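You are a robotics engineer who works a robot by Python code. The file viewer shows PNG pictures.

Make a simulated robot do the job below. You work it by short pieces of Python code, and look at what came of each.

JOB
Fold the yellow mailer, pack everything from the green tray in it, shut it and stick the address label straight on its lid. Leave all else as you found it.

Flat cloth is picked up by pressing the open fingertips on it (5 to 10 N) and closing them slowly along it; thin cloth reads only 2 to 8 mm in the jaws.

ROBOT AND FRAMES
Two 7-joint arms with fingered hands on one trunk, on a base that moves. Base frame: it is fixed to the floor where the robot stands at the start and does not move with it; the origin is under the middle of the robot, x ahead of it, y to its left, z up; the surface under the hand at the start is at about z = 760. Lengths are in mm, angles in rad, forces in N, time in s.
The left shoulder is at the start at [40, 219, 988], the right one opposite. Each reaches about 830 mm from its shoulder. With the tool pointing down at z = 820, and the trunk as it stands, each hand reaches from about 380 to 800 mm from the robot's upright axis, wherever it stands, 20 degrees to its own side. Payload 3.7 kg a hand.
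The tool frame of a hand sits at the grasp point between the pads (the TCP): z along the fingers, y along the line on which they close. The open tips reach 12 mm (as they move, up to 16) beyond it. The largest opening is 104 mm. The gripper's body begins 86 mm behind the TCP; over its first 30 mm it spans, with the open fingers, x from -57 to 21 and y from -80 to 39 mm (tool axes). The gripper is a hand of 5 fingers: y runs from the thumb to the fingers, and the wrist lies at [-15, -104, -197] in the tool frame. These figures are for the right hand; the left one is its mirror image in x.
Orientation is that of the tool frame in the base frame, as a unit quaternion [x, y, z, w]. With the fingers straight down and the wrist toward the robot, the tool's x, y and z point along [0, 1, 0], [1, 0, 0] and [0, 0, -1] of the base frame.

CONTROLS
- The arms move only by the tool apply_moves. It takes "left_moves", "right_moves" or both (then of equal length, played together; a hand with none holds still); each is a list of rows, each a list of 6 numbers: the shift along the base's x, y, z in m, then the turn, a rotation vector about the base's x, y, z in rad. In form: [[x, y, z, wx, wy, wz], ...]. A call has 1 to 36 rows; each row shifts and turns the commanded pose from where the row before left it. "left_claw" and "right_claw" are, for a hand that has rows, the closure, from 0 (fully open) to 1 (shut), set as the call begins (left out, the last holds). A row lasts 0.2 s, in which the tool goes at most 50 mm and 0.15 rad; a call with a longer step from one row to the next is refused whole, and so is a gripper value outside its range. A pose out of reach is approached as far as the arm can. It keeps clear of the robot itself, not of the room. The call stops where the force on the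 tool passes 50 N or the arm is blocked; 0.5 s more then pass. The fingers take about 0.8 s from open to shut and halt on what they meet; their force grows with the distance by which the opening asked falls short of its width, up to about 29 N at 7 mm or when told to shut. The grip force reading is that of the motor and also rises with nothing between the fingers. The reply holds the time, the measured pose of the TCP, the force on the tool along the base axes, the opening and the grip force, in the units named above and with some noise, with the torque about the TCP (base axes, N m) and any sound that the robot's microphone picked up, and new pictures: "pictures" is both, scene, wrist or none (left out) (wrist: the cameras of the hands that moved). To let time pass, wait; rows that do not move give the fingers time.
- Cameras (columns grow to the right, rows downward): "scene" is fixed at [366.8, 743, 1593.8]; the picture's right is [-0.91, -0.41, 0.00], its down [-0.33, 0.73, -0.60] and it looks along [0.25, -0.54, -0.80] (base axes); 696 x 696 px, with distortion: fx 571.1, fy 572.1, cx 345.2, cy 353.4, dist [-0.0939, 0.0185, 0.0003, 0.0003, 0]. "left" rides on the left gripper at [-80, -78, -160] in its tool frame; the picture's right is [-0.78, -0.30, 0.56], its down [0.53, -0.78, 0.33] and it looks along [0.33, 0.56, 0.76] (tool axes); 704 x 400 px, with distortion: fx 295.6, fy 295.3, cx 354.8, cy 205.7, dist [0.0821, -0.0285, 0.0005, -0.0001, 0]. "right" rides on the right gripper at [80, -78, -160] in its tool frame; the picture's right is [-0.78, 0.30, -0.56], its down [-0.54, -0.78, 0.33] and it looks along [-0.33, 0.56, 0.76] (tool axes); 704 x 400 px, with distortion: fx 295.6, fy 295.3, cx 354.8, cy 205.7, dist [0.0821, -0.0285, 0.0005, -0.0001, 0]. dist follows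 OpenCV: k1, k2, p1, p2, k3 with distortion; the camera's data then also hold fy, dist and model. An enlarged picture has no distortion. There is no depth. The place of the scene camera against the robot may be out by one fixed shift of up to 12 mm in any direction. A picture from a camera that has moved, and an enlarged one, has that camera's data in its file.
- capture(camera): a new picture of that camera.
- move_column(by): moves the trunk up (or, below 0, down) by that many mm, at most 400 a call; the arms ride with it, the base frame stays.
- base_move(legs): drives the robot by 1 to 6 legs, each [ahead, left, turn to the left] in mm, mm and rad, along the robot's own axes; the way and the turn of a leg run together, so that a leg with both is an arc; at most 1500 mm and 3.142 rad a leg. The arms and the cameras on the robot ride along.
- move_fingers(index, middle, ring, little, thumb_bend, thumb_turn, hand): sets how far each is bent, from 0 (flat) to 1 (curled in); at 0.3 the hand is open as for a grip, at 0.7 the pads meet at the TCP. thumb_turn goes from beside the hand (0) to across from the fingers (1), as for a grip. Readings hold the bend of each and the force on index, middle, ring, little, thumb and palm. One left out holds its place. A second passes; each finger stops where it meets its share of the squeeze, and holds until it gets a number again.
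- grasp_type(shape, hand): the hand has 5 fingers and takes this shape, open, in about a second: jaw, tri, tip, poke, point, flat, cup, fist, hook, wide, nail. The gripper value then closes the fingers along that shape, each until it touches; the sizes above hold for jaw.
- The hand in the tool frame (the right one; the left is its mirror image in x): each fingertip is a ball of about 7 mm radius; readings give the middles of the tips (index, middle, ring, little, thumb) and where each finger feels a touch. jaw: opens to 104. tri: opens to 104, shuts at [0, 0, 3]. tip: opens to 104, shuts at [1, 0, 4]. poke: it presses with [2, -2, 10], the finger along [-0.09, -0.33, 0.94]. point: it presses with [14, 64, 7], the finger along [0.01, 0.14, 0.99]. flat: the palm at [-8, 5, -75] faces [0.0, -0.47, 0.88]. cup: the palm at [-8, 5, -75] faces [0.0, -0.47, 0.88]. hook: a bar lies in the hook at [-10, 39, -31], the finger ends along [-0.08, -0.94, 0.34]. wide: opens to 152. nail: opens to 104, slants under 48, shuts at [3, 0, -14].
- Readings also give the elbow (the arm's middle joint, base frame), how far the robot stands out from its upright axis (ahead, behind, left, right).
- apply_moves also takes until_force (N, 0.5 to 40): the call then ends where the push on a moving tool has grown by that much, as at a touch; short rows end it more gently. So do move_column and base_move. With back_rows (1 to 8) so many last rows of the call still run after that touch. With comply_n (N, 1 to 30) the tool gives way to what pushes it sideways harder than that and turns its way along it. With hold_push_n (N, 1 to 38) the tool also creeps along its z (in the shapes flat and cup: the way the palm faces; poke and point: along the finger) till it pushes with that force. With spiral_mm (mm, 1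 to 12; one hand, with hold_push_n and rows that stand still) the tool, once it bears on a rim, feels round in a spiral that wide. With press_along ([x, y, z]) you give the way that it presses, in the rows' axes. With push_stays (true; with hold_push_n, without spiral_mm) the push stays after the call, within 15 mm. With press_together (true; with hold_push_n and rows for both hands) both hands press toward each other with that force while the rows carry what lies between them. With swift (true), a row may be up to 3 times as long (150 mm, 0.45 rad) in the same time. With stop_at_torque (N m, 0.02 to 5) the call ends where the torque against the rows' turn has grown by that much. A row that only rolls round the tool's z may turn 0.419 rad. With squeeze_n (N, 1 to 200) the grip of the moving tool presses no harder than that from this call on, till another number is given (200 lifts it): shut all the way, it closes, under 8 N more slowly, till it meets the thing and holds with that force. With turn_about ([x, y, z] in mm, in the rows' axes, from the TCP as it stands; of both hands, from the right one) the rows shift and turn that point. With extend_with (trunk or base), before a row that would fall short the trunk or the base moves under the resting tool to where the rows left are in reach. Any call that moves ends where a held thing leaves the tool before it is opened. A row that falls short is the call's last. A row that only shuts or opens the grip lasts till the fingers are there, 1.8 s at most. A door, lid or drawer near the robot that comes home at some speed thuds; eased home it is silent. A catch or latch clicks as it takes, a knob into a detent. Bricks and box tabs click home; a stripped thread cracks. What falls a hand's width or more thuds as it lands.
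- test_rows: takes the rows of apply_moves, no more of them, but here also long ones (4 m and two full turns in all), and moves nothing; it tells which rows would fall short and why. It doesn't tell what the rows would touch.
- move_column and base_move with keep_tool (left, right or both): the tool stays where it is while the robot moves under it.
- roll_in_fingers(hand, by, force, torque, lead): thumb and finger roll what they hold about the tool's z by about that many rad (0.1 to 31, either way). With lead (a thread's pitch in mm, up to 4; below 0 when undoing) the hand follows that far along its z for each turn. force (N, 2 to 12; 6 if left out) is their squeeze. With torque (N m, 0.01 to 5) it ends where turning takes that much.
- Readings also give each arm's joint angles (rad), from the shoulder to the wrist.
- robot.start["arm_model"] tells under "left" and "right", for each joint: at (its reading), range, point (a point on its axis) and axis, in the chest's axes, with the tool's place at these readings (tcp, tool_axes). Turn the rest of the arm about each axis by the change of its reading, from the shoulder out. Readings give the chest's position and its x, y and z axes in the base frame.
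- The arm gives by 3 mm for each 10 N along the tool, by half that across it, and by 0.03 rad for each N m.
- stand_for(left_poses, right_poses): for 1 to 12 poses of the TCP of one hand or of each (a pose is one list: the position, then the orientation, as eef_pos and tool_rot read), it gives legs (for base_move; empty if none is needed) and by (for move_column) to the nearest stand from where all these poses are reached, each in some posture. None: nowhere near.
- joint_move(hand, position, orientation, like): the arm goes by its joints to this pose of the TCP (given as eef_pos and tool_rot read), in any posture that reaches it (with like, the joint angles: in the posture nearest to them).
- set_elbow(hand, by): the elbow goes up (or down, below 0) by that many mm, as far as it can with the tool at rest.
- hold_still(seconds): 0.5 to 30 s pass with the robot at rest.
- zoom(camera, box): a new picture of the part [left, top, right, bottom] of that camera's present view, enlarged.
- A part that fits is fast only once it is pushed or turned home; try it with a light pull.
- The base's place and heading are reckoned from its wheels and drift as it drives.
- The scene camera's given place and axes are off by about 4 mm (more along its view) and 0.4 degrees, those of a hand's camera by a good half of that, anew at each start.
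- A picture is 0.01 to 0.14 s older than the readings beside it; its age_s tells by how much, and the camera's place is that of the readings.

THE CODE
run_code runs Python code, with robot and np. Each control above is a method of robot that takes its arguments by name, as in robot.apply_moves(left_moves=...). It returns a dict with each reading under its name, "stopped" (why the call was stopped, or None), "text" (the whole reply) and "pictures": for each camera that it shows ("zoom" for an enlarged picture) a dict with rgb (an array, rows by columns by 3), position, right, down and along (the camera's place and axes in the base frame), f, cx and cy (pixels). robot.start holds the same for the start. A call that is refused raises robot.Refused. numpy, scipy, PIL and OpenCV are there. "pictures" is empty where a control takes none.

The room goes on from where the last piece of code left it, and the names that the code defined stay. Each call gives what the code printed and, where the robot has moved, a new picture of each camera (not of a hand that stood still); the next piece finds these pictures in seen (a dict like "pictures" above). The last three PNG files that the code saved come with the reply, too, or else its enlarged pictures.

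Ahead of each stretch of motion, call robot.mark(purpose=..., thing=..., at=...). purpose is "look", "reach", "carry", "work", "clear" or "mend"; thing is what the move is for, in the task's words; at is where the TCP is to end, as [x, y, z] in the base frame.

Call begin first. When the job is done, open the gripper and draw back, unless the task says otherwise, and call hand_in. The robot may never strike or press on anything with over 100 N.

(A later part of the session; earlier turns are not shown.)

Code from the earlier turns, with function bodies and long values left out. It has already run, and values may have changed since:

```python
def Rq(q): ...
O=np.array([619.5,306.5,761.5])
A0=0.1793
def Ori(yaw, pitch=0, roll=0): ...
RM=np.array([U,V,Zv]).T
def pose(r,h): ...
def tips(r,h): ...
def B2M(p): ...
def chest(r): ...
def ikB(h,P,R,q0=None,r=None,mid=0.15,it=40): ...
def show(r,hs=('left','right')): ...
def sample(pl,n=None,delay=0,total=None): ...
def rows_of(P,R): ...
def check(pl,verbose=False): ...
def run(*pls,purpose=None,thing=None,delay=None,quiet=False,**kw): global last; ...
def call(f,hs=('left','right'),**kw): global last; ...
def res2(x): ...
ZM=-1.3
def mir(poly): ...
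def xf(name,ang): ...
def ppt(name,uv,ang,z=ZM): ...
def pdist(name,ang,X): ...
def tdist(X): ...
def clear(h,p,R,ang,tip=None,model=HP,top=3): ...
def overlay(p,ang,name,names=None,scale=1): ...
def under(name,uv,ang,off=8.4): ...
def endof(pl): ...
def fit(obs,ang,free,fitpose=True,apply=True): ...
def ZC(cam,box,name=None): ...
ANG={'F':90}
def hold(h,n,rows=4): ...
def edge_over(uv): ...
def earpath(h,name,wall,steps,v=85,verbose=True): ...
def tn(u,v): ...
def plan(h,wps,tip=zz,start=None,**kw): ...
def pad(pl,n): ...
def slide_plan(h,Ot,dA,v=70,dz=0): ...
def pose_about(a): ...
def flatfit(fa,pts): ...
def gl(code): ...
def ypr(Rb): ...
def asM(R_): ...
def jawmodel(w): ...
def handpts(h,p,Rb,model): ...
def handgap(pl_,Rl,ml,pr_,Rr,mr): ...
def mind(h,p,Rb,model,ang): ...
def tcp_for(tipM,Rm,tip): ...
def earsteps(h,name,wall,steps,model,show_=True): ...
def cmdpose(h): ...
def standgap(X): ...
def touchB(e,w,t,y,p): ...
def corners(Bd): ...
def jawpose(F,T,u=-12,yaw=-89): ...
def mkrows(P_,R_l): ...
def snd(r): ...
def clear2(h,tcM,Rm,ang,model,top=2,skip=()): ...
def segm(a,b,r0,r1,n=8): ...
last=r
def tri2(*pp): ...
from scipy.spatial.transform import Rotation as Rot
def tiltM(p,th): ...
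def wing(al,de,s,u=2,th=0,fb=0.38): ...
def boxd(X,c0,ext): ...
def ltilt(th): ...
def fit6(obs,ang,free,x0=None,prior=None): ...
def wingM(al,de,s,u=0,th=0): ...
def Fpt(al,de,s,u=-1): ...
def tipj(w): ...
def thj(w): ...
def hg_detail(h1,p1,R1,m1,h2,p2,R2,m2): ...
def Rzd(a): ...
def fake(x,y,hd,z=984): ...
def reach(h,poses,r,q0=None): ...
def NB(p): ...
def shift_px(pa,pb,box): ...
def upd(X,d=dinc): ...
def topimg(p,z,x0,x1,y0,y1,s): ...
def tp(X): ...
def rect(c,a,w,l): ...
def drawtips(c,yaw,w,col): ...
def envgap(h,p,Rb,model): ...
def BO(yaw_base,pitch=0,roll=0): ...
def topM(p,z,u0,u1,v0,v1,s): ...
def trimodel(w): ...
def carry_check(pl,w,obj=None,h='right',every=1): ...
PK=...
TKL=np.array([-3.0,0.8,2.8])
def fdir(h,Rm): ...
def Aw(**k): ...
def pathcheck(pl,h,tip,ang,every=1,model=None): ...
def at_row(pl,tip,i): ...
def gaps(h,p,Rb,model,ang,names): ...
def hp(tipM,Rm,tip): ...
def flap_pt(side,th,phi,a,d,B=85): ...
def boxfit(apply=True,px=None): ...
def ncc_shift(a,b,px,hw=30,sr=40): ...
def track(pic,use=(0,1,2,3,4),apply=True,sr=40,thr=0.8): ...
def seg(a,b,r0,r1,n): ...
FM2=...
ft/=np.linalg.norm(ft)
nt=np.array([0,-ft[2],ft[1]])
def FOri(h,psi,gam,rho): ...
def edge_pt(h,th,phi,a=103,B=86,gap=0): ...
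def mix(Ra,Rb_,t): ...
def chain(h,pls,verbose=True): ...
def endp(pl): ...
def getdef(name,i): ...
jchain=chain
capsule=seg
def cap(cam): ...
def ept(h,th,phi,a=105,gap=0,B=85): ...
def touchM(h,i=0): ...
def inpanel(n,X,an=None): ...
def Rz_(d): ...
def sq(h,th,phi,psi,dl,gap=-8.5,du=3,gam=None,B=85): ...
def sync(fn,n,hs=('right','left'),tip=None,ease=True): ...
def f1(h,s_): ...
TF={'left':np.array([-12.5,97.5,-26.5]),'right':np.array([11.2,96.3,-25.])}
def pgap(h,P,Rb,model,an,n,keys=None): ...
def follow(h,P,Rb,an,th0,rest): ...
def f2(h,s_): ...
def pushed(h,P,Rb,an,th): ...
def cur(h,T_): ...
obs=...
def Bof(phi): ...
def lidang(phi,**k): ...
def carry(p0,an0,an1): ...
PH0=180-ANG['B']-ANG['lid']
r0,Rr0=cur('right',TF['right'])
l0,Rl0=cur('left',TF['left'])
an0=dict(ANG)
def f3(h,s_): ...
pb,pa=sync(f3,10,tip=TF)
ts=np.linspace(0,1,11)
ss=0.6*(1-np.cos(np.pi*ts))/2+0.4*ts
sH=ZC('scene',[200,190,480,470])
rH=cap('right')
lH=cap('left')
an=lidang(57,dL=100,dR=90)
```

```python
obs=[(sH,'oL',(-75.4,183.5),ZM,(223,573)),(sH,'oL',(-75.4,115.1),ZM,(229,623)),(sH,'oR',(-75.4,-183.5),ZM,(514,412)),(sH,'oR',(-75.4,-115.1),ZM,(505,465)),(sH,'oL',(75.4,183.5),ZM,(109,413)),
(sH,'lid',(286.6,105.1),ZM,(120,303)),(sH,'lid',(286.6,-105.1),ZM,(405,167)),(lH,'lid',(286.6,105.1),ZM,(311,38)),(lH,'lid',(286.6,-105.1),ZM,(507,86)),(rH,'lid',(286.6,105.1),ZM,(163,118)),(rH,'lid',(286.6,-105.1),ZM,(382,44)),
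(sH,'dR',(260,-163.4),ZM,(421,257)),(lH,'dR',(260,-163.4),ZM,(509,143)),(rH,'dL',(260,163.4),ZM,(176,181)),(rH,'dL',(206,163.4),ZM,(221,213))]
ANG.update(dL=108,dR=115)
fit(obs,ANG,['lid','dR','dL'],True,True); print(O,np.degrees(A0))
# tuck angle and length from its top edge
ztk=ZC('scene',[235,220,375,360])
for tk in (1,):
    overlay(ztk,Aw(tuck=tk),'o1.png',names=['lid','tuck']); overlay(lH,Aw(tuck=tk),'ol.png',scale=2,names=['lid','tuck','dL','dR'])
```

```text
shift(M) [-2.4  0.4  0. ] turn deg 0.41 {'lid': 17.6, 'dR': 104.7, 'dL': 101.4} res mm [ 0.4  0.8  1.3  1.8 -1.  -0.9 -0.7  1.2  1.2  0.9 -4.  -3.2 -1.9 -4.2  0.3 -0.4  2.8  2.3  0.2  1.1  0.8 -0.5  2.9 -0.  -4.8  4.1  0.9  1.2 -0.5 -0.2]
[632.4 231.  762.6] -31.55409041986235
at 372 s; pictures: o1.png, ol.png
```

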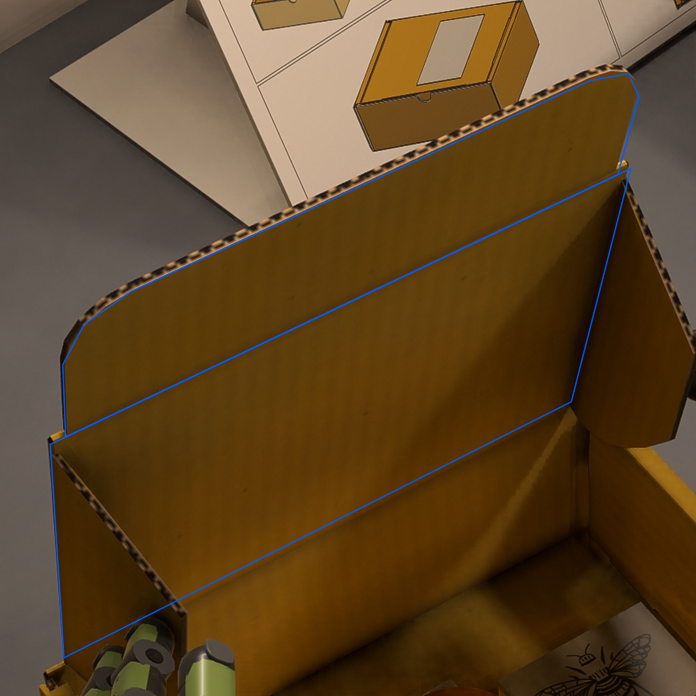

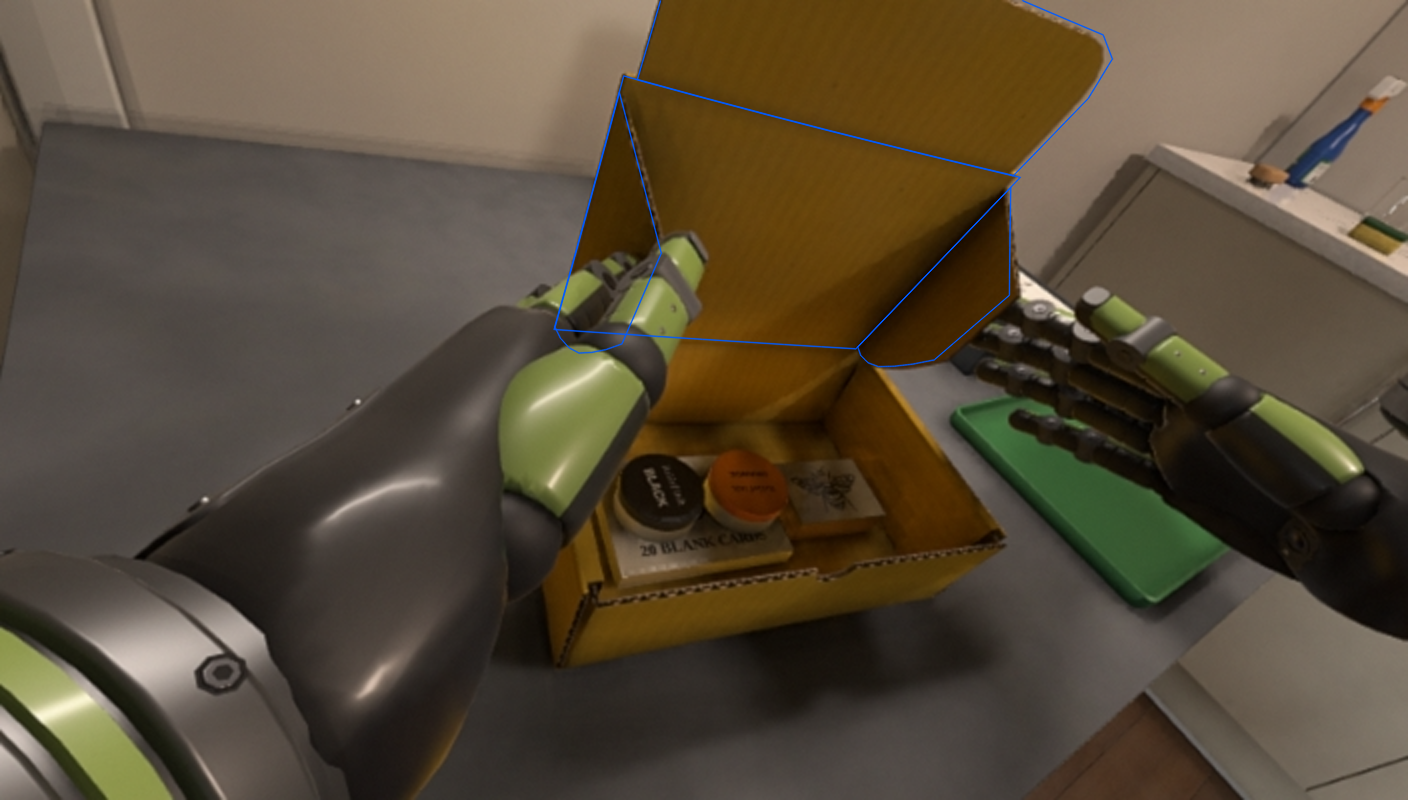

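```python
ANG.update(tuck=0.5,dR=110,dL=103)
r0,Rr0=cur('right',TF['right']); l0,Rl0=cur('left',TF['left']); print(r0,l0)
def POri(gam,yaw=15):
    """right flat hand, palm down, pad plane containing V; yaw about the pad normal"""
    R_=FOri('right',0,gam,90); n_=R_@nt; return Rot.from_rotvec(-n_*np.radians(yaw)).as_matrix()@R_
def Etk(phi,tt,v=0,B=None):
    B=B or Bof(phi); an=Aw(B=B,lid=180-B-phi,tuck=tt); return ppt('tuck',(350,v),an)[0],an
PT=np.array([11.5,96.3,-25.])-16*ft+6*nt     # pad surface point of the index, 16 mm behind its tip
e0,_=Etk(77.4,0.5,v=0); print(e0,(POri(-8)@ft).round(2),(POri(-8)@nt).round(2))
Rp0=POri(-8)
tipover=e0+[-3,0,10]+Rp0@(TF['right']-PT)
pb=plan('right',[((-8,-125,160),Rr0,70),((-14,-128,200),mix(Rr0,Rp0,0.3),140),((-6,-80,262),mix(Rr0,Rp0,0.72),170),(tipover+[-12,-14,5],Rp0,130),(tipover,Rp0,70)],tip=TF['right'],spline=True)
RLc=mix(Rl0,Ori(-50,27,0),0.25)
pa=plan('left',[((-4,126,158),Rl0,70),((-20,146,158),RLc,80)],tip=TF['left'],spline=True)
check(pb); check(pa)
for h,pl,th in (('right',pb,110),('left',pa,103)):
  n_='dL' if h=='left' else 'dR'
  for P,R_ in zip(*sample(pl)):
    Rb=R_.as_matrix(); th=follow(h,P,Rb,ANG,th,55); print(h[0],B2M(P+Rb@TF[h]),th,gaps(h,P,Rb,FM2,Aw(**{n_:th}),[n_,'lid','tuck','F']))
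print(B2M(endp(pa)[0]),mind('left',*endp(pa),PK,Aw(dL=58)))
RpinL=Ori(-50,27,0); Pp,Rp=hp((-42,113,76),RpinL,TKL)
print(mind('left',Pp,Rp,PK,Aw(dL=58)),gaps('left',Pp,Rp,PK,lidang(66,dL=58),['dL','lid','tuck']))
poses=[]
for phi,tt,gam in ((77.4,0.5,-8),(69,8,-10),(71,30,-15),(74,60,-20),(75,90,-22),(75,105,-22)):
    e,an=Etk(phi,tt); P,Rb=hp(e,POri(gam),PT); poses.append(('%d'%tt,P,Rb))
    print(tt,e.round(1),gaps('right',P,Rb,FM2,{**an,'dL':58,'dR':56},['tuck','lid','dR','F']),envgap('right',P,Rb,FM2)[:10],hg_detail('right',P,Rb,FM2,'left',Pp,Rp,PK)[0])
pls=[pb]
for n_,P,Rb in poses: pls.append(plan('right',[(B2M(P),RM.T@Rb,50)],start=endp(pls[-1])))
jchain('right',pls)
```

```text
(cmdpose off by 7 mm 5.7 deg with no load: using measured)
[   3.5 -100.6  156.5] [  6.  103.  158.8]
[ 34.4   0.  269. ] [1.  0.3 0.1] [ 0.1  0.  -1. ]
  (cmdpose off by 7 mm 5.7 deg with no load: using measured)
right rows 14 margin 0.05 err 0.0 elbow z 897
every row is in reach
right fingertips at the last pose, as now bent (base frame): [[673.0, 209.0, 1055.0], [678.0, 185.0, 1052.0], [662.0, 167.0, 1051.0], [633.0, 152.0, 1046.0], [640.0, 250.0, 1036.0]]
left rows 5 margin 0.39 err 0.0 elbow z 942
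every row is in reach
left fingertips at the last pose, as now bent (base frame): [[690.0, 364.0, 916.0], [708.0, 364.0, 900.0], [717.0, 381.0, 886.0], [717.0, 413.0, 873.0], [650.0, 392.0, 942.0]]
r [   3.5 -100.6  156.5] 103 idx/dR 0 mid/dR 9 ring/dR 23 thumb/dR 34
r [  -1.8 -112.2  156.2] 91 idx/dR 1 mid/dR 10 ring/dR 24 thumb/dR 37
r [  -7.5 -124.   159.2] 55 mid/dR 6 idx/dR 14 ring/dR 21 lit/dR 55
r [ -11.3 -130.2  169.8] 55 mid/dR 5 idx/dR 12 ring/dR 24 lit/dR 57
r [ -13.3 -130.7  185.6] 55 mid/dR 3 idx/dR 19 ring/dR 23 lit/dR 56
r [ -14.1 -127.3  202.6] 55 mid/dR 11 ring/dR 19 idx/dR 32 lit/dR 51
r [ -14.1 -118.7  222.3] 55 ring/dR 24 mid/dR 29 lit/dR 46 idx/dR 48
r [ -12.7 -106.5  238.6] 55 ring/dR 38 mid/tuck 39 mid/dR 43 idx/tuck 45
r [ -9.6 -91.9 252.5] 55 mid/tuck 27 idx/tuck 38 ring/tuck 43 ring/dR 49
r [ -4.3 -75.2 265.6] 55 mid/tuck 16 ring/tuck 28 idx/tuck 31 ring/lid 54
r [  4.3 -55.9 279. ] 55 mid/tuck 8 ring/tuck 13 idx/tuck 24 lit/tuck 41
r [ 15.5 -35.9 289. ] 55 ring/tuck 7 mid/tuck 13 idx/tuck 20 lit/tuck 23
r [ 29.3 -16.1 292.8] 55 lit/tuck 10 ring/tuck 12 mid/tuck 16 idx/tuck 17
r [ 38.7  -4.4 290.5] 55 lit/tuck 4 ring/tuck 10 mid/tuck 13 idx/tuck 13
r [ 45.9   3.9 287.1] 55 lit/tuck 1 ring/tuck 6 mid/tuck 8 idx/tuck 9
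l [  6.  103.  158.8] 102 idx/dL 1 mid/dL 6 ring/dL 23 thumb/dL 35
l [  2.1 113.2 158.4] 91 idx/dL 1 mid/dL 8 ring/dL 22 thumb/dL 37
l [ -2.9 124.  158. ] 79 idx/dL 1 mid/dL 7 ring/dL 22 thumb/dL 41
l [ -8.4 132.6 157.9] 55 mid/dL 4 idx/dL 12 ring/dL 20 lit/dL 53
l [-14.4 140.  157.9] 55 mid/dL 10 idx/dL 17 ring/dL 28 lit/dL 61
l [-20. 146. 158.] 55 mid/dL 17 idx/dL 23 ring/dL 35 lit/dL 68
[-107.8  148.2  106.6] index/F 51 index/oL 51 index/eFL 52
index/bL 1 index/oL 1 index/iL 2 curl/dL -3 rest/dL 7 index/dL 32 thumb/dL 48
0.5 [ 34.4   0.  269. ] lit/tuck -7 ring/tuck -5 mid/tuck -2 idx/tuck -1 table 201  127.3
8 [ -4.    0.  256.7] lit/tuck -7 ring/tuck -5 mid/tuck -2 idx/tuck -1 table 181  112.3
30 [-15.8   0.  244.6] lit/tuck -8 ring/tuck -5 mid/tuck -2 idx/tuck -1 table 149  101.4
60 [-21.4   0.  220.5] lit/tuck -8 ring/tuck -5 mid/tuck -2 idx/tuck -1 table 105  86.4
90 [-18.4   0.  189.4] lit/tuck -8 ring/tuck -5 mid/tuck -2 idx/tuck -1 table 66 t 75.9
105 [-12.    0.  174.1] ring/tuck -8 lit/tuck -7 mid/tuck -5 idx/tuck -3 table 50 t 74.8
right q [ 1.8 -0.1 -1.6  1.7  0.4 -1.7  1.7] worst [0. 5.] err 0.0 elbow [ 342.  -23. 1062.]
right q [ 1.8 -0.1 -1.6  1.7  0.4 -1.7  1.7] worst [0.3 5. ] err 0.0 elbow [ 344.  -24. 1052.]
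right q [ 1.8 -0.1 -1.7  1.7  0.3 -1.8  1.7] worst [0.2 5. ] err 0.0 elbow [ 348.  -10. 1042.]
right q [ 1.7 -0.1 -1.7  1.8  0.2 -1.8  1.7] worst [0.2 5. ] err 0.0 elbow [ 351.   -3. 1028.]
right q [ 1.6 -0.1 -1.8  1.7 -0.  -1.9  1.7] worst [0.1 5. ] err 0.0 elbow [354.  -3. 984.]
right q [ 1.3 -0.1 -1.6  1.7 -0.4 -1.8  1.5] worst [0.1 5. ] err 0.0 elbow [340.  -9. 898.]
right q [ 1.1 -0.1 -1.5  1.7 -0.6 -1.7  1.4] worst [0.2 5. ] err 0.0 elbow [321.  -7. 849.]
at 372 s; pictures: scene
```

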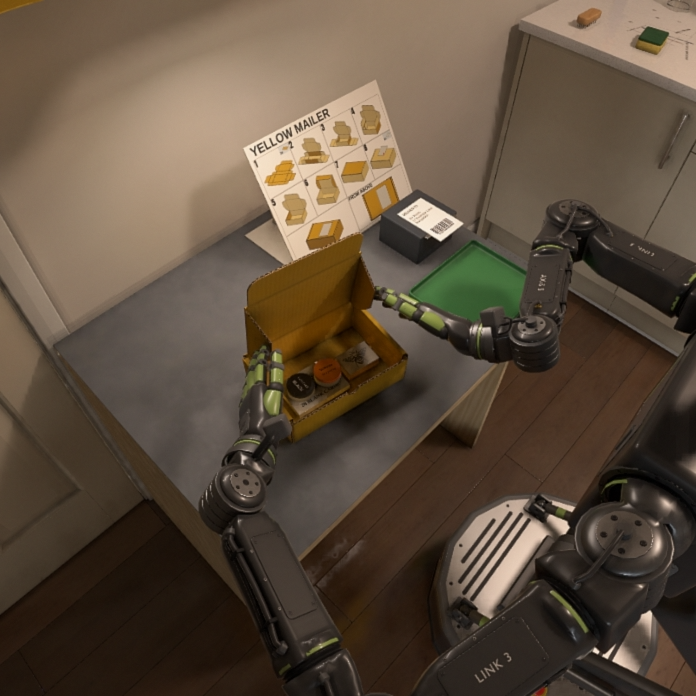

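```python
P,Rb=pose(last,'right'); print('right off plan deg',np.degrees(Rot.from_matrix((RM@FOri('right',16,15,30)).T@Rb).magnitude()))
FM2['ring']=capsule([23,31,-72],[33,96.5,-24],9,7,12); FM2['lit']=capsule([42,25,-80],[55,75.5,-36.3],9,7,10)
for u_,yw,pt in ((-55,-50,27),(-55,-35,30),(-60,-30,33),(-60,-20,33)):
    Pp,Rp=hp((u_,113,76),Ori(yw,pt,0),TKL); print(u_,yw,pt,gaps('left',Pp,Rp,PK,lidang(66,dL=55),['dL','lid','tuck']),end=' '); reach('left',[('pin',Pp,Rp)],last)
Pp,Rp=hp((-58,113,76),Ori(-35,30,0),TKL)
for yaw,v_ in ((30,0),(40,0),(30,-25),(45,-10)):
    print('yaw',yaw,'v',v_); poses=[]
    for phi,tt,gam in ((77.4,0.5,-8),(71,30,-15),(75,90,-22),(75,105,-22)):
        e,an=Etk(phi,tt,v_); P,Rb=hp(e,POri(gam,yaw),PT); poses.append((P,Rb))
        print(' ',tt,gaps('right',P,Rb,FM2,{**an,'dL':58,'dR':56},['tuck','lid','dR','F']),envgap('right',P,Rb,FM2)[:10],hg_detail('right',P,Rb,FM2,'left',Pp,Rp,PK)[0])
    pls=[]; st=cmdpose('right')
    for P,Rb in poses: pls.append(plan('right',[(B2M(P),RM.T@Rb,50)],start=st)); st=endp(pls[-1])
    jchain('right',pls)
```

```text
right off plan deg 0.2524857668010102
-55 -50 27 rest/dL 11 curl/dL 12 index/dL 46 curl/lid 62 left pin 0.75(z863)
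-55 -35 30 curl/dL 22 rest/dL 27 index/dL 49 thumb/dL 68 left pin 0.79(z895)
-60 -30 33 curl/dL 33 rest/dL 39 index/dL 56 thumb/dL 75 left pin 0.69(z914)
-60 -20 33 curl/dL 39 rest/dL 47 index/dL 57 thumb/dL 78 left pin 0.55(z963)
yaw 30 v 0
  0.5 lit/tuck -4 ring/tuck -4 mid/tuck -2 idx/tuck -1 table 206  142.3
  30 lit/tuck -4 ring/tuck -4 mid/tuck -2 idx/tuck -1 table 157  109.9
  90 lit/tuck -4 ring/tuck -4 mid/tuck -2 idx/tuck -1 table 77 t 86.6
  105 ring/tuck -8 lit/tuck -8 mid/tuck -6 idx/tuck -3 table 62 t 86.7
  (cmdpose off by 7 mm 5.7 deg with no load: using measured)
right q [ 1.6  0.1 -1.5  1.8  0.3 -1.4  1.4] worst [0.3 5. ] err 0.0 elbow [ 331.  -88. 1014.]
right q [ 1.5  0.1 -1.6  1.9  0.  -1.6  1.4] worst [0.4 5. ] err 0.0 elbow [338. -72. 977.]
right q [ 1.3  0.1 -1.6  1.9 -0.3 -1.5  1.3] worst [0.4 5. ] err 0.0 elbow [323. -71. 891.]
right q [ 1.1  0.1 -1.5  1.9 -0.4 -1.4  1.3] worst [0.5 5. ] err 0.0 elbow [310. -70. 859.]
yaw 40 v 0
  0.5 ring/tuck -4 lit/tuck -3 mid/tuck -3 idx/tuck -1 table 210  146.4
  30 ring/tuck -4 lit/tuck -3 mid/tuck -3 idx/tuck -1 table 164  115.3
  90 ring/tuck -4 lit/tuck -3 mid/tuck -3 idx/tuck -1 table 88 t 93.3
  105 lit/tuck -8 ring/tuck -8 mid/tuck -6 idx/tuck -3 table 73 t 93.4
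  (cmdpose off by 7 mm 5.7 deg with no load: using measured)
right q [ 1.6  0.3 -1.5  1.8  0.3 -1.2  1.3] worst [0.3 5. ] err 0.0 elbow [ 316. -122. 1001.]
right q [ 1.5  0.2 -1.5  2.   0.1 -1.3  1.3] worst [0.5 3. ] err 0.0 elbow [ 321. -110.  962.]
right q [ 1.2  0.2 -1.5  1.9 -0.3 -1.3  1.2] worst [0.5 3. ] err 0.0 elbow [ 306. -108.  890.]
right q [ 1.2  0.2 -1.5  1.9 -0.3 -1.2  1.2] worst [0.6 3. ] err 0.0 elbow [ 297. -106.  867.]
yaw 30 v -25
  0.5 ring/tuck -4 mid/tuck -2 idx/tuck -1 lit/tuck 2 table 206  159.4
  30 ring/tuck -4 mid/tuck -2 idx/tuck -1 lit/tuck 0 table 157  130.7
  90 ring/tuck -4 lit/tuck -4 mid/tuck -2 idx/tuck -1 table 77 t 111.2
  105 ring/tuck -8 lit/tuck -8 mid/tuck -6 idx/tuck -3 table 62 t 111.2
  (cmdpose off by 7 mm 5.7 deg with no load: using measured)
right q [ 1.6  0.2 -1.5  1.9  0.3 -1.4  1.4] worst [0.3 5. ] err 0.0 elbow [ 321. -110. 1013.]
right q [ 1.5  0.2 -1.6  2.   0.  -1.6  1.4] worst [0.4 5. ] err 0.0 elbow [329. -94. 975.]
right q [ 1.2  0.2 -1.6  2.  -0.4 -1.5  1.3] worst [0.4 5. ] err 0.0 elbow [312. -93. 888.]
right q [ 1.1  0.2 -1.5  1.9 -0.5 -1.4  1.3] worst [0.5 5. ] err 0.0 elbow [299. -91. 855.]
yaw 45 v -10
  0.5 ring/tuck -4 mid/tuck -3 idx/tuck -1 lit/tuck 0 table 212  155.7
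  30 ring/tuck -4 mid/tuck -3 idx/tuck -1 lit/tuck -0 table 168  126.6
  90 ring/tuck -4 lit/tuck -3 mid/tuck -3 idx/tuck -1 table 94 t 106.7
  105 ring/tuck -8 lit/tuck -8 mid/tuck -6 idx/tuck -3 table 79 t 106.8
  (cmdpose off by 7 mm 5.7 deg with no load: using measured)
right q [ 1.6  0.3 -1.4  1.9  0.3 -1.1  1.2] worst [0.3 5. ] err 0.0 elbow [ 302. -144.  999.]
right q [ 1.5  0.3 -1.4  2.   0.1 -1.2  1.2] worst [0.5 3. ] err 0.0 elbow [ 307. -135.  957.]
right q [ 1.2  0.3 -1.5  2.  -0.2 -1.1  1.2] worst [0.5 3. ] err 0.0 elbow [ 292. -132.  889.]
right q [ 1.2  0.3 -1.4  2.  -0.3 -1.1  1.1] worst [0.5 3. ] err 0.0 elbow [ 284. -130.  870.]
at 372 s; pictures: scene
```

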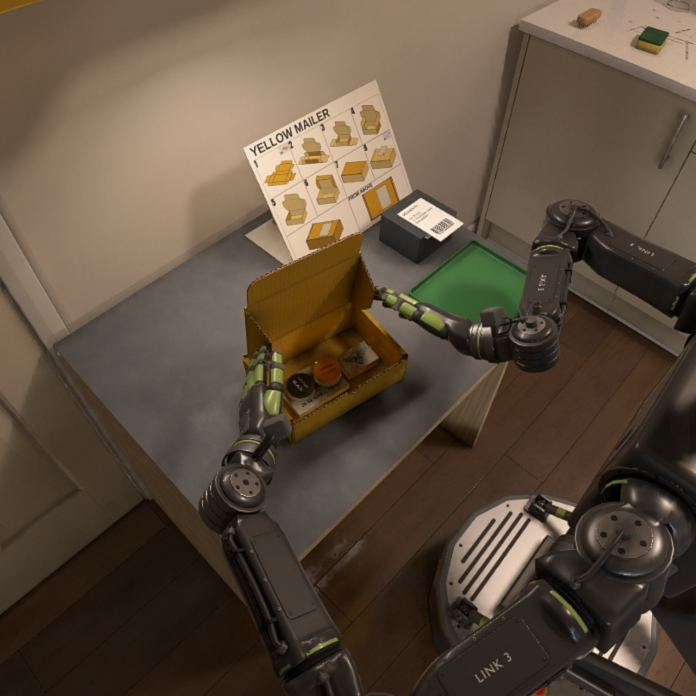

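```python
YW=32; VT=12
PT=np.array([11.5,96.3,-25.])-13*ft+8.5*nt
e0,_=Etk(77.4,0.5,v=VT); Rp0=POri(-8,YW)
tipover=e0+[-2,0,7]+Rp0@(TF['right']-PT)
RpinL=Ori(-35,30,0)
pb=plan('right',[((-10,-126,160),Rr0,70),((-22,-128,200),mix(Rr0,Rp0,0.3),140),((-20,-78,266),mix(Rr0,Rp0,0.72),170),(tipover+[-16,-18,8],Rp0,130),(tipover,Rp0,70)],tip=TF['right'],spline=True)
RLc=mix(Rl0,RpinL,0.25)
pa=plan('left',[((-4,126,158),Rl0,70),((-18,144,158),RLc,80)],tip=TF['left'],spline=True)
check(pb); check(pa)
th=110
for P,R_ in zip(*sample(pb)):
    Rb=R_.as_matrix(); th=follow('right',P,Rb,ANG,th,55); print(B2M(P+Rb@TF['right']),th,gaps('right',P,Rb,FM2,Aw(dR=th),['dR','lid','tuck','F']))
print(B2M(endp(pa)[0]),mind('left',*endp(pa),PK,Aw(dL=58)))
```

```text
(cmdpose off by 7 mm 5.7 deg with no load: using measured)
right rows 15 margin 0.17 err 0.0 elbow z 896
every row is in reach
right fingertips at the last pose, as now bent (base frame): [[678.0, 225.0, 1053.0], [689.0, 202.0, 1052.0], [679.0, 180.0, 1051.0], [656.0, 158.0, 1047.0], [633.0, 253.0, 1034.0]]
left rows 5 margin 0.4 err 0.0 elbow z 950
every row is in reach
left fingertips at the last pose, as now bent (base frame): [[690.0, 361.0, 916.0], [709.0, 362.0, 900.0], [716.0, 381.0, 886.0], [714.0, 412.0, 874.0], [649.0, 386.0, 942.0]]
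[   3.5 -100.6  156.5] 103 idx/dR 0 mid/dR 9 ring/dR 25 thumb/dR 34
[  -2.3 -112.5  156.1] 91 idx/dR 1 mid/dR 10 ring/dR 26 thumb/dR 38
[  -8.9 -124.3  158.8] 55 mid/dR 7 idx/dR 15 ring/dR 23 lit/dR 55
[ -14.5 -130.6  168.4] 55 mid/dR 8 idx/dR 15 ring/dR 27 lit/dR 59
[ -18.7 -131.3  183.2] 55 mid/dR 8 idx/dR 22 ring/dR 26 lit/dR 58
[ -21.9 -128.1  199.6] 55 mid/dR 13 ring/dR 23 idx/dR 35 lit/dR 54
[ -24.7 -120.3  219.5] 55 ring/dR 27 mid/dR 31 lit/dR 49 idx/dR 53
[ -25.6 -108.9  237.1] 55 ring/dR 41 mid/dR 47 mid/tuck 48 lit/dR 50
[-24.2 -94.9 252.2] 55 mid/tuck 38 ring/tuck 50 idx/tuck 53 ring/dR 53
[-20.3 -78.9 265.3] 55 mid/tuck 28 ring/tuck 35 idx/tuck 47 ring/lid 61
[-12.5 -59.2 278.7] 55 mid/tuck 20 ring/tuck 20 idx/tuck 40 lit/tuck 43
[ -1.4 -38.4 289.3] 55 ring/tuck 13 mid/tuck 17 lit/tuck 24 idx/tuck 34
[ 12.4 -17.3 295. ] 55 lit/tuck 15 ring/tuck 17 mid/tuck 20 idx/tuck 27
[ 26.    0.3 294.1] 55 lit/tuck 15 ring/tuck 16 mid/tuck 18 idx/tuck 19
[ 34.8  10.4 290.2] 55 lit/tuck 11 ring/tuck 11 mid/tuck 13 idx/tuck 14
[ 42.3  18.6 286. ] 55 ring/tuck 6 lit/tuck 6 mid/tuck 7 idx/tuck 8
[-106.3  140.7  107.4] index/F 47 index/oL 47 index/eFL 48
at 372 s; pictures: scene
```

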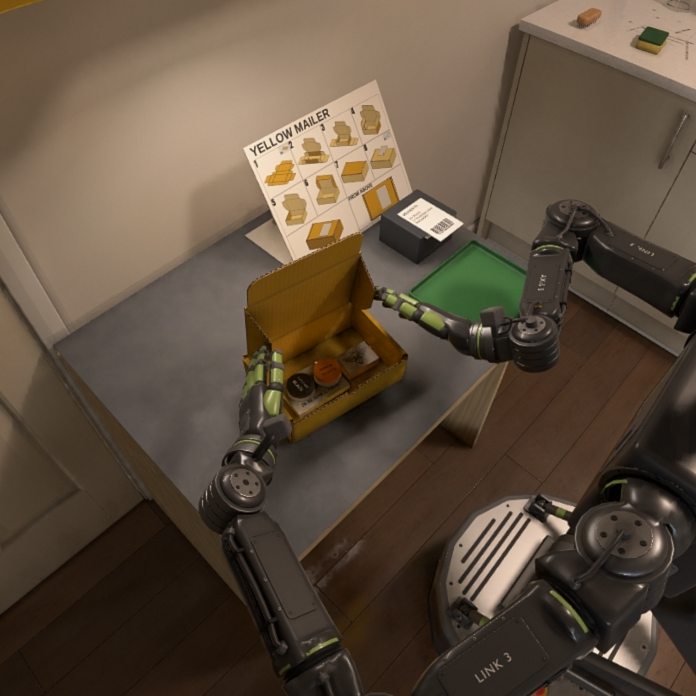

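```python
def padto(pl,n):
    """keep the plan's own pace, then stand still till row n"""
    k=pl['n']/n; T=np.r_[pl['T']*k,1.0]; return dict(h=pl['h'],T=T,tc=np.vstack([pl['tc'],pl['tc'][-1]]),rr=Rot.concatenate([pl['rr'],pl['rr'][-1]]),n=n) if k<1 else pl
tipover=tipover+[0,0,6]
pb=plan('right',[((-11,-127,160),Rr0,70),((-25,-129,200),mix(Rr0,Rp0,0.3),140),((-22,-78,268),mix(Rr0,Rp0,0.72),170),(tipover+[-16,-18,5],Rp0,130),(tipover,Rp0,70)],tip=TF['right'],spline=True)
r=run(pb,padto(pa,pb['n']),purpose='reach',thing='tuck flap of the yellow mailer')
robot.mark(purpose='reach',thing='side wall of the yellow mailer, to hold it',at=[float(a) for a in np.round(hp((-56,113.5,76),RpinL,TKL)[0])])
r=call('grasp_type',hs=['left'],shape='poke',hand='left')
for h in ('left','right'): print(last[h+'_fingertips'])
s=ZC('scene',[200,170,480,450],'s1.png')
```

```text
(cmdpose off by 7 mm 5.7 deg with no load: using measured)
t 375.8 stopped None
right tcpM [  6.8 -25.7 209. ] F(M) [-0.6 -0.4 -0.2] w 0.3 ff [0.1, 0.1, 0.0, 0.0, 0.0, 0.0] q [1.918, 0.131, -1.74, 1.798, 0.442, -1.292, 1.641] idxM [ 43.   17.5 291.1]
left tcpM [-106.6  140.9  105.9] F(M) [0.9 0.4 0.5] w 0.0 ff [0.0, 0.1, 0.1, 0.1, 0.0, 0.0] q [1.182, 1.395, -1.18, 1.592, 2.522, -0.901, -0.344] idxM [-18.4 142.1 153.1]
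>> left joints allow a turn about the tool's z of: [1.396, -2.967]
>> right joints allow a turn about the tool's z of: [1.92, -1.222]
t 376.7 stopped None
left tcpM [-106.7  141.1  105.8] F(M) [-0.4 -0.1  0.6] w 0.0 ff [0.1, 0.0, 0.0, 0.1, 0.1, 0.0] q [1.182, 1.395, -1.18, 1.592, 2.522, -0.901, -0.346] idxM [-102.7  136.4  105.1]
[[-1.8, 4.1, 4.3], [9.0, -2.1, -42.1], [24.3, -6.6, -48.8], [37.5, -7.8, -55.6], [-11.3, 0.1, -38.0]]
[[11.0, 95.9, -24.6], [-11.4, 105.9, -19.0], [-32.9, 96.3, -24.2], [-55.0, 76.2, -36.0], [41.1, 55.8, -47.2]]
at 377 s; pictures: scene, right, left, s1.png
```

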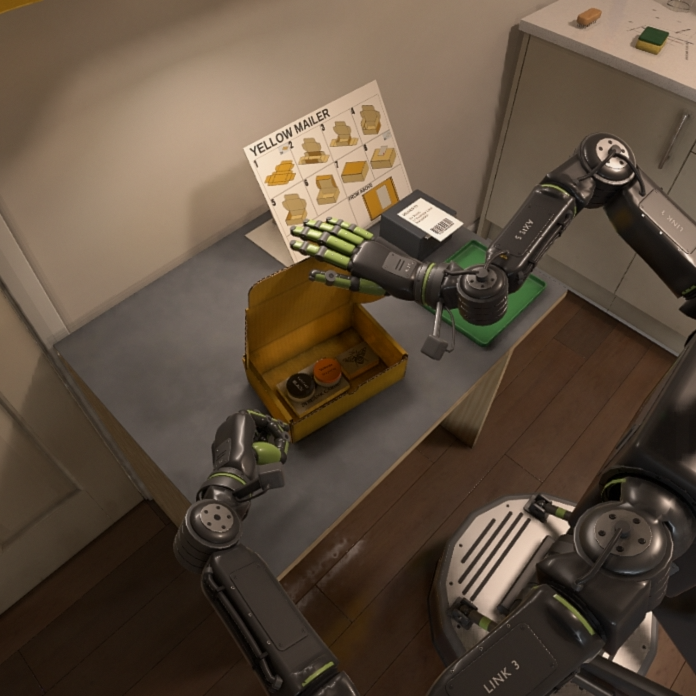

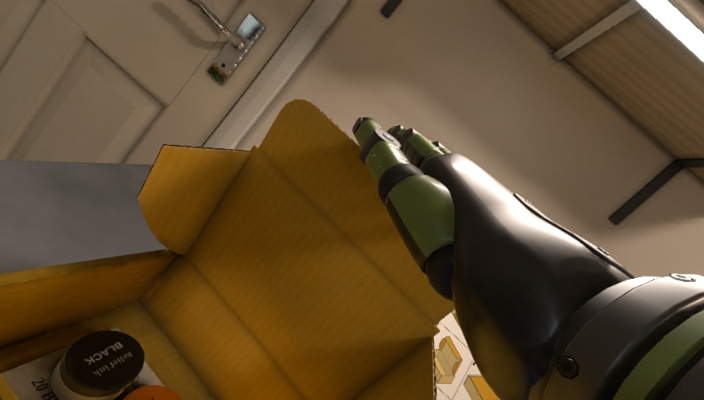

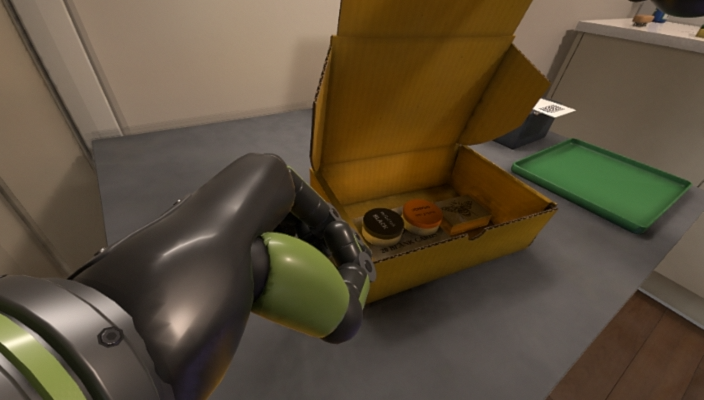

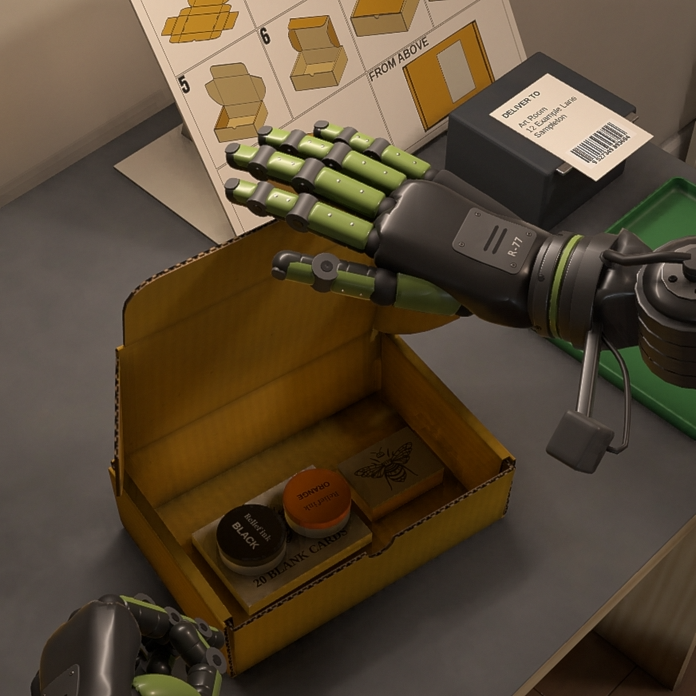

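```python
sI=s; rI=cap('right'); lI=cap('left')
obs=[(sI,'oL',(-75.4,183.5),ZM,(224,624)),(sI,'oR',(-75.4,-183.5),ZM,(514,461)),(sI,'oR',(-75.4,-115.1),ZM,(505,513)),(sI,'oL',(75.4,183.5),ZM,(110,465)),
(sI,'lid',(286.6,105.1),ZM,(118,347)),(rI,'lid',(286.6,105.1),ZM,(253,148)),(rI,'lid',(286.6,-105.1),ZM,(438,328)),(rI,'dL',(260,163.4),ZM,(163,145)),(rI,'dL',(206,163.4),ZM,(139,200)),
(lI,'lid',(286.6,105.1),ZM,(332,37)),(lI,'lid',(286.6,-105.1),ZM,(515,37)),(lI,'dR',(260,-163.4),ZM,(550,84))]
ANG.update(dL=58,dR=55)
fit(obs,ANG,['lid','dR','dL'],True,True); print(O,np.degrees(A0))
z1=ZC('scene',[240,345,330,435]); overlay(z1,ANG,'o1.png',names=['oL','bL','iL','F'])
overlay(rI,ANG,'or.png',scale=2,names=['lid','tuck','dL','dR','B','oL','iL'])
im=topM(z1,68.5,-90,20,90,135,6) if False else None
for px in ((150,300),(190,280)): pass
```

```text
shift(M) [0.2 0.  0. ] turn deg 0.6 {'lid': 18.3, 'dR': 64.7, 'dL': 58.7} res mm [ 1.1  0.3 -1.5 -1.6 -1.2  1.2  0.6  0.5 -1.7  2.6  0.6 -0.7  1.   3.   0.3  1.3  0.2 -1.1 -0.6 -1.9  0.6 -2.2  0.1  0.1]
[632.6 231.  762.6] -30.958966093417835
at 377 s; pictures: o1.png, or.png
```

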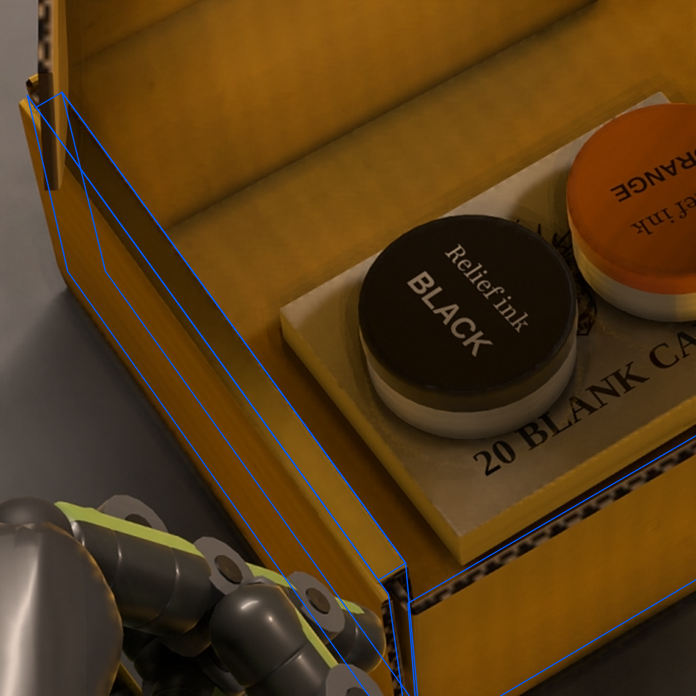

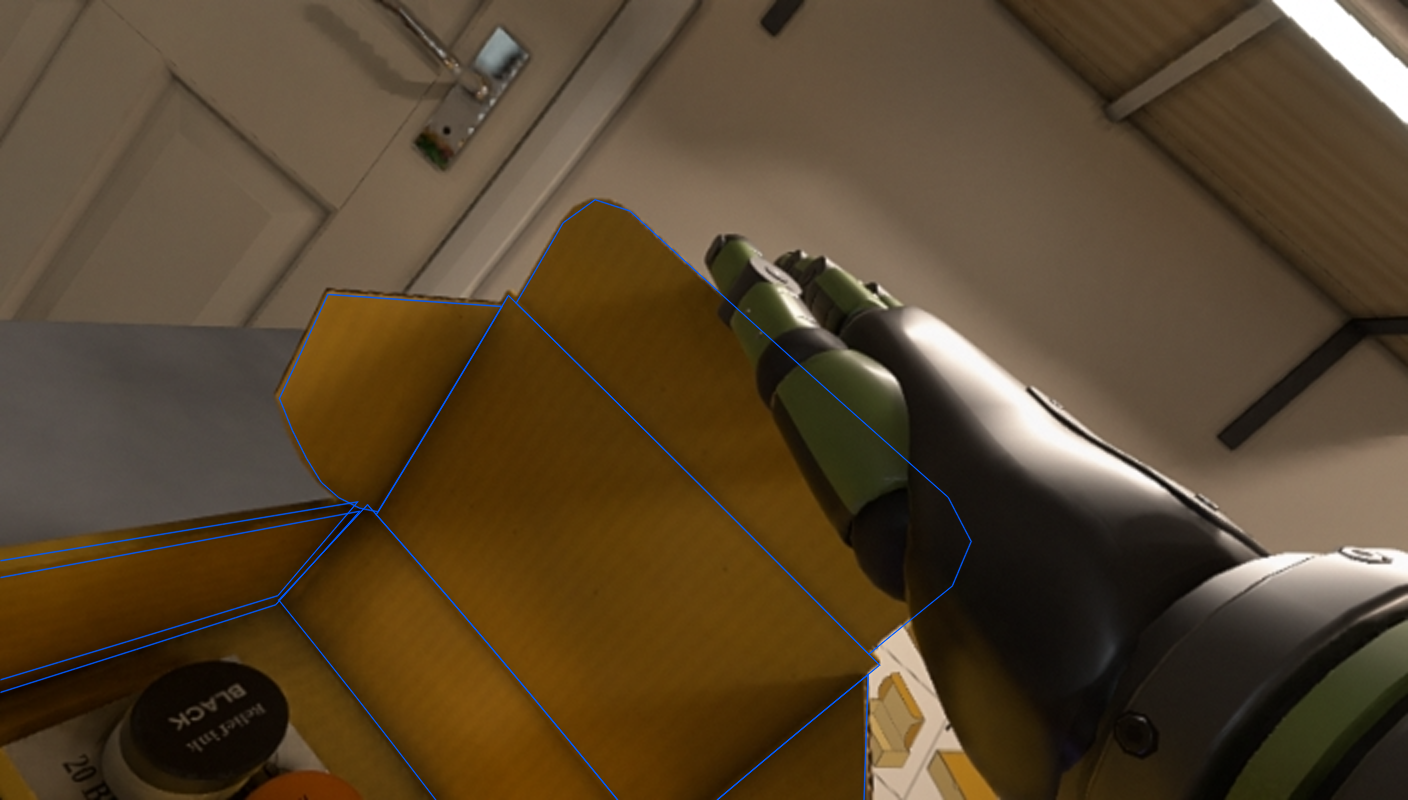

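```python
PH0=180-ANG['B']-ANG['lid']; e0,_=Etk(PH0,0.5,v=VT); print(PH0,e0)
pa=plan('left',[((-68,118,95),RpinL,90),((-56,114.3,78.5),RpinL,50)],tip=TKL,spline=True)
pb=plan('right',[(e0+[0,0,1.5],POri(-8,YW),30)],tip=PT)
pathcheck(pa,'left',TKL,ANG)
r=run(pa,pb,purpose='reach',thing='side wall of the yellow mailer, to hold it')
robot.mark(purpose='work',thing='hold the yellow mailer down',at=[float(a) for a in np.round(pa['tc'][-1]-[0,0,3])])
r=call('apply_moves',left_moves=[[0]*6]*4,hold_push_n=18,press_along=[0,0,-1],push_stays=True)
print(last.get('left_touch'),last.get('right_touch'))
s=ZC('scene',[200,170,480,450],'s1.png')
```

```text
76.73346764902541 [ 32.   12.  268.5]
l [-105.   136.9  106.2] index/F 45 index/oL 46 index/eFL 47 
l [-100.3  134.   107.5] index/oL 43 index/F 43 index/eFL 44 
l [-95.2 130.9 108.5] index/oL 40 index/F 41 index/bL 42 
l [-90.  127.9 108.6] index/oL 38 index/F 38 index/bL 39 
l [-84.5 125.  107.6] index/oL 35 index/F 36 index/bL 36 
l [-78.7 122.2 104.8] index/oL 31 index/bL 31 index/F 32 
l [-72.6 119.7  99.9] index/oL 25 index/bL 25 index/iL 26 
l [-66.4 117.4  93. ] index/oL 18 index/bL 18 index/iL 19 
l [-61.  115.8  85.7] index/bL 11 index/oL 11 index/iL 12 
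l [-56.  114.3  78.5] index/bL 3 index/oL 4 index/iL 4 
t 379.0 stopped None
left tcpM [-56.7 118.2  80. ] F(M) [ 0.4 -0.   0.7] w 0.0 ff [0.0, 0.1, 0.0, 0.2, 0.1, 0.1] q [1.122, 1.321, -1.117, 1.749, 2.218, -0.621, -0.838] idxM [-55.9 115.5  77.7]
right tcpM [  5.2 -23.5 195. ] F(M) [0.5 0.4 0.6] w 0.3 ff [0.1, 0.0, 0.0, 0.0, 0.1, 0.1] q [1.892, 0.126, -1.752, 1.798, 0.412, -1.29, 1.651] idxM [ 41.5  19.6 277.1]
>> left joints allow a turn about the tool's z of: [2.618, -0.175]
>> right joints allow a turn about the tool's z of: [1.92, -2.269]
t 380.3 stopped None
left tcpM [-55.9 119.1  74.7] F(M) [-0.6  0.2 15.7] w 0.0 ff [15.1, 0.1, 0.0, 0.0, 0.0, 0.0] q [1.086, 1.321, -1.105, 1.744, 2.248, -0.597, -0.885] idxM [-55.  116.4  72.4]
right tcpM [  3.6 -24.8 196.8] F(M) [-0.  -0.4 -0.1] w 0.3 ff [0.0, 0.0, 0.1, 0.0, 0.0, 0.0] q [1.892, 0.124, -1.752, 1.796, 0.412, -1.29, 1.651] idxM [ 40.   18.3 278.9]
>> left joints allow a turn about the tool's z of: [2.618, -0.175]
[[-2.6, 1.4, 8.2], None, None, None, None] None
at 380 s; pictures: scene, right, left, s1.png
```

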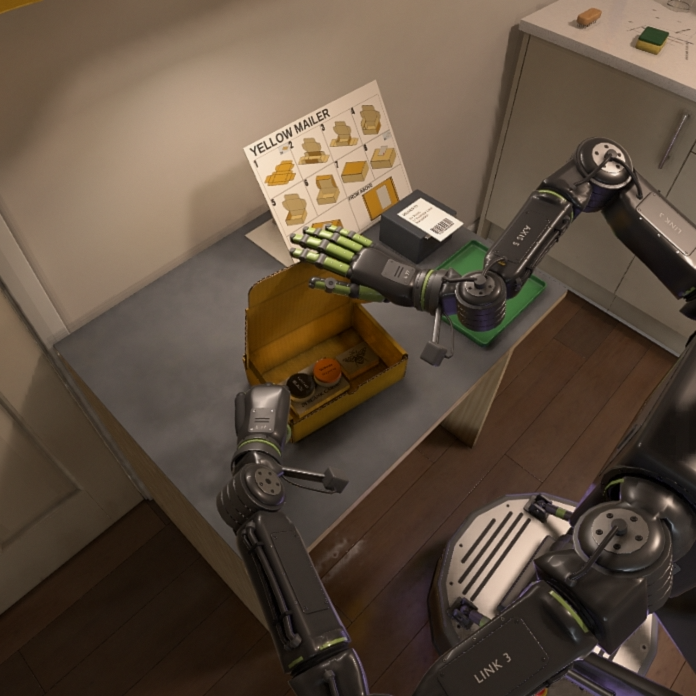

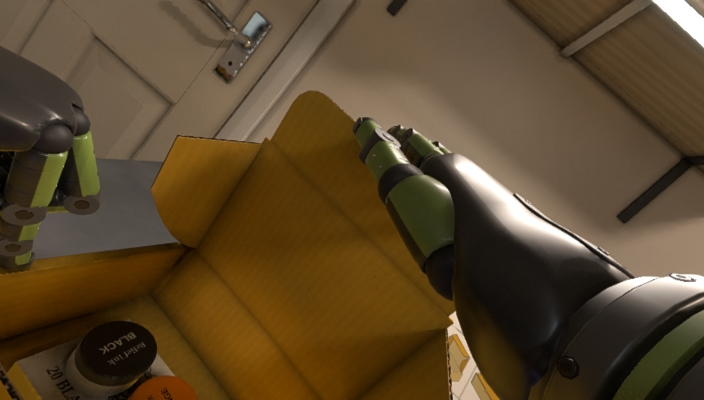

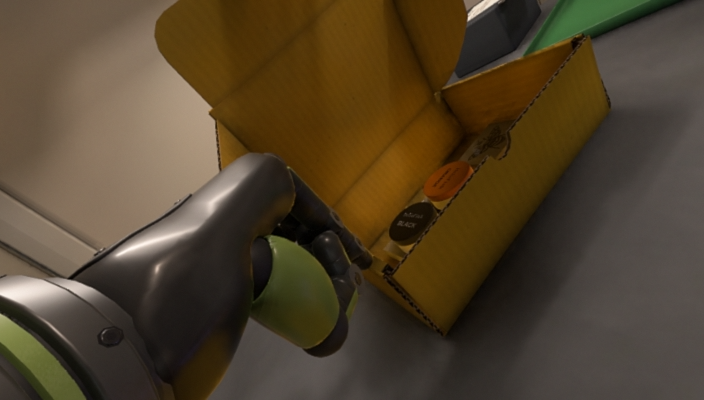

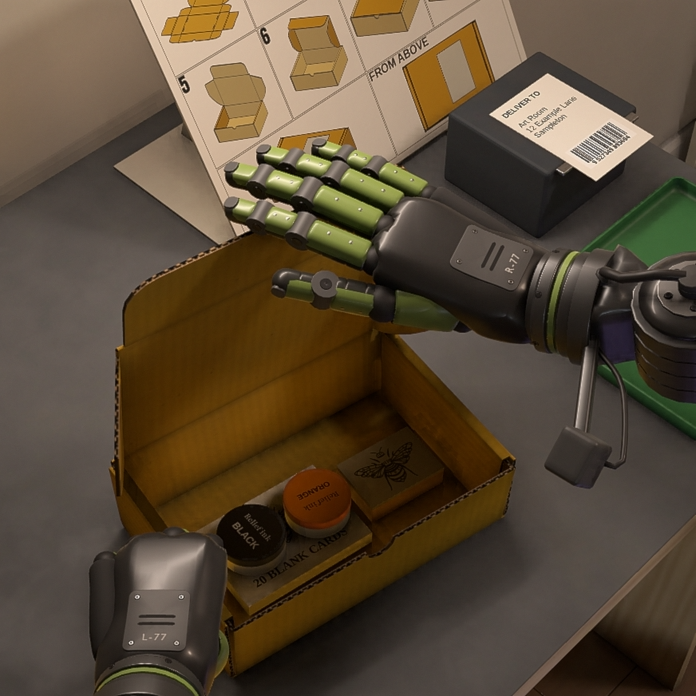

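```python
def tp_(phi,tt,gam,c):
    R_=POri(gam,YW); return Etk(phi,tt,VT)[0]+c*(R_@nt),R_
pb=plan('right',[(*tp_(76,1,-8,4),20),(*tp_(71,7,-10,8),28),(*tp_(72,28,-14,8),28)],tip=PT,spline=True)
check(pb)
r=run(pb,purpose='work',thing='fold the tuck flap')
show(last,['left']); print(last.get('right_touch'),last['right_fingertips'])
s=ZC('scene',[200,170,480,450],'s1.png')
```

```text
right rows 10 margin 0.5 err 0.0 elbow z 1003
every row is in reach
right fingertips at the last pose, as now bent (base frame): [[642.0, 247.0, 1013.0], [653.0, 225.0, 1020.0], [643.0, 203.0, 1019.0], [621.0, 180.0, 1015.0], [599.0, 274.0, 995.0]]
t 382.8 stopped None
right tcpM [-30.6 -24.4 171.3] F(M) [-1.9  0.3 12.9] w 96.2 ff [1.8, 0.1, 0.0, 10.8, 0.0, 0.1] q [1.871, 0.058, -1.843, 1.906, 0.253, -1.461, 1.763] idxM [ -5.1  19.  256.1]
>> right joints allow a turn about the tool's z of: [1.571, -2.094]
t 382.8 stopped None
left tcpM [-56.  118.5  75.7] F(M) [ 0.2  0.2 15.9] w 0.0 ff [15.9, 0.1, 0.0, 0.0, 0.0, 0.1] q [1.084, 1.321, -1.103, 1.742, 2.251, -0.597, -0.89] idxM [-53.3 114.1  74.6]
>> right joints allow a turn about the tool's z of: [1.571, -2.094]
[[13.7, 87.4, -26.5], None, None, [-52.1, 54.9, -50.3], None] [[12.5, 94.8, -24.2], [-11.4, 105.9, -19.0], [-32.9, 96.3, -24.2], [-54.8, 77.7, -38.7], [41.1, 55.8, -47.2]]
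at 383 s; pictures: scene, right, s1.png
```

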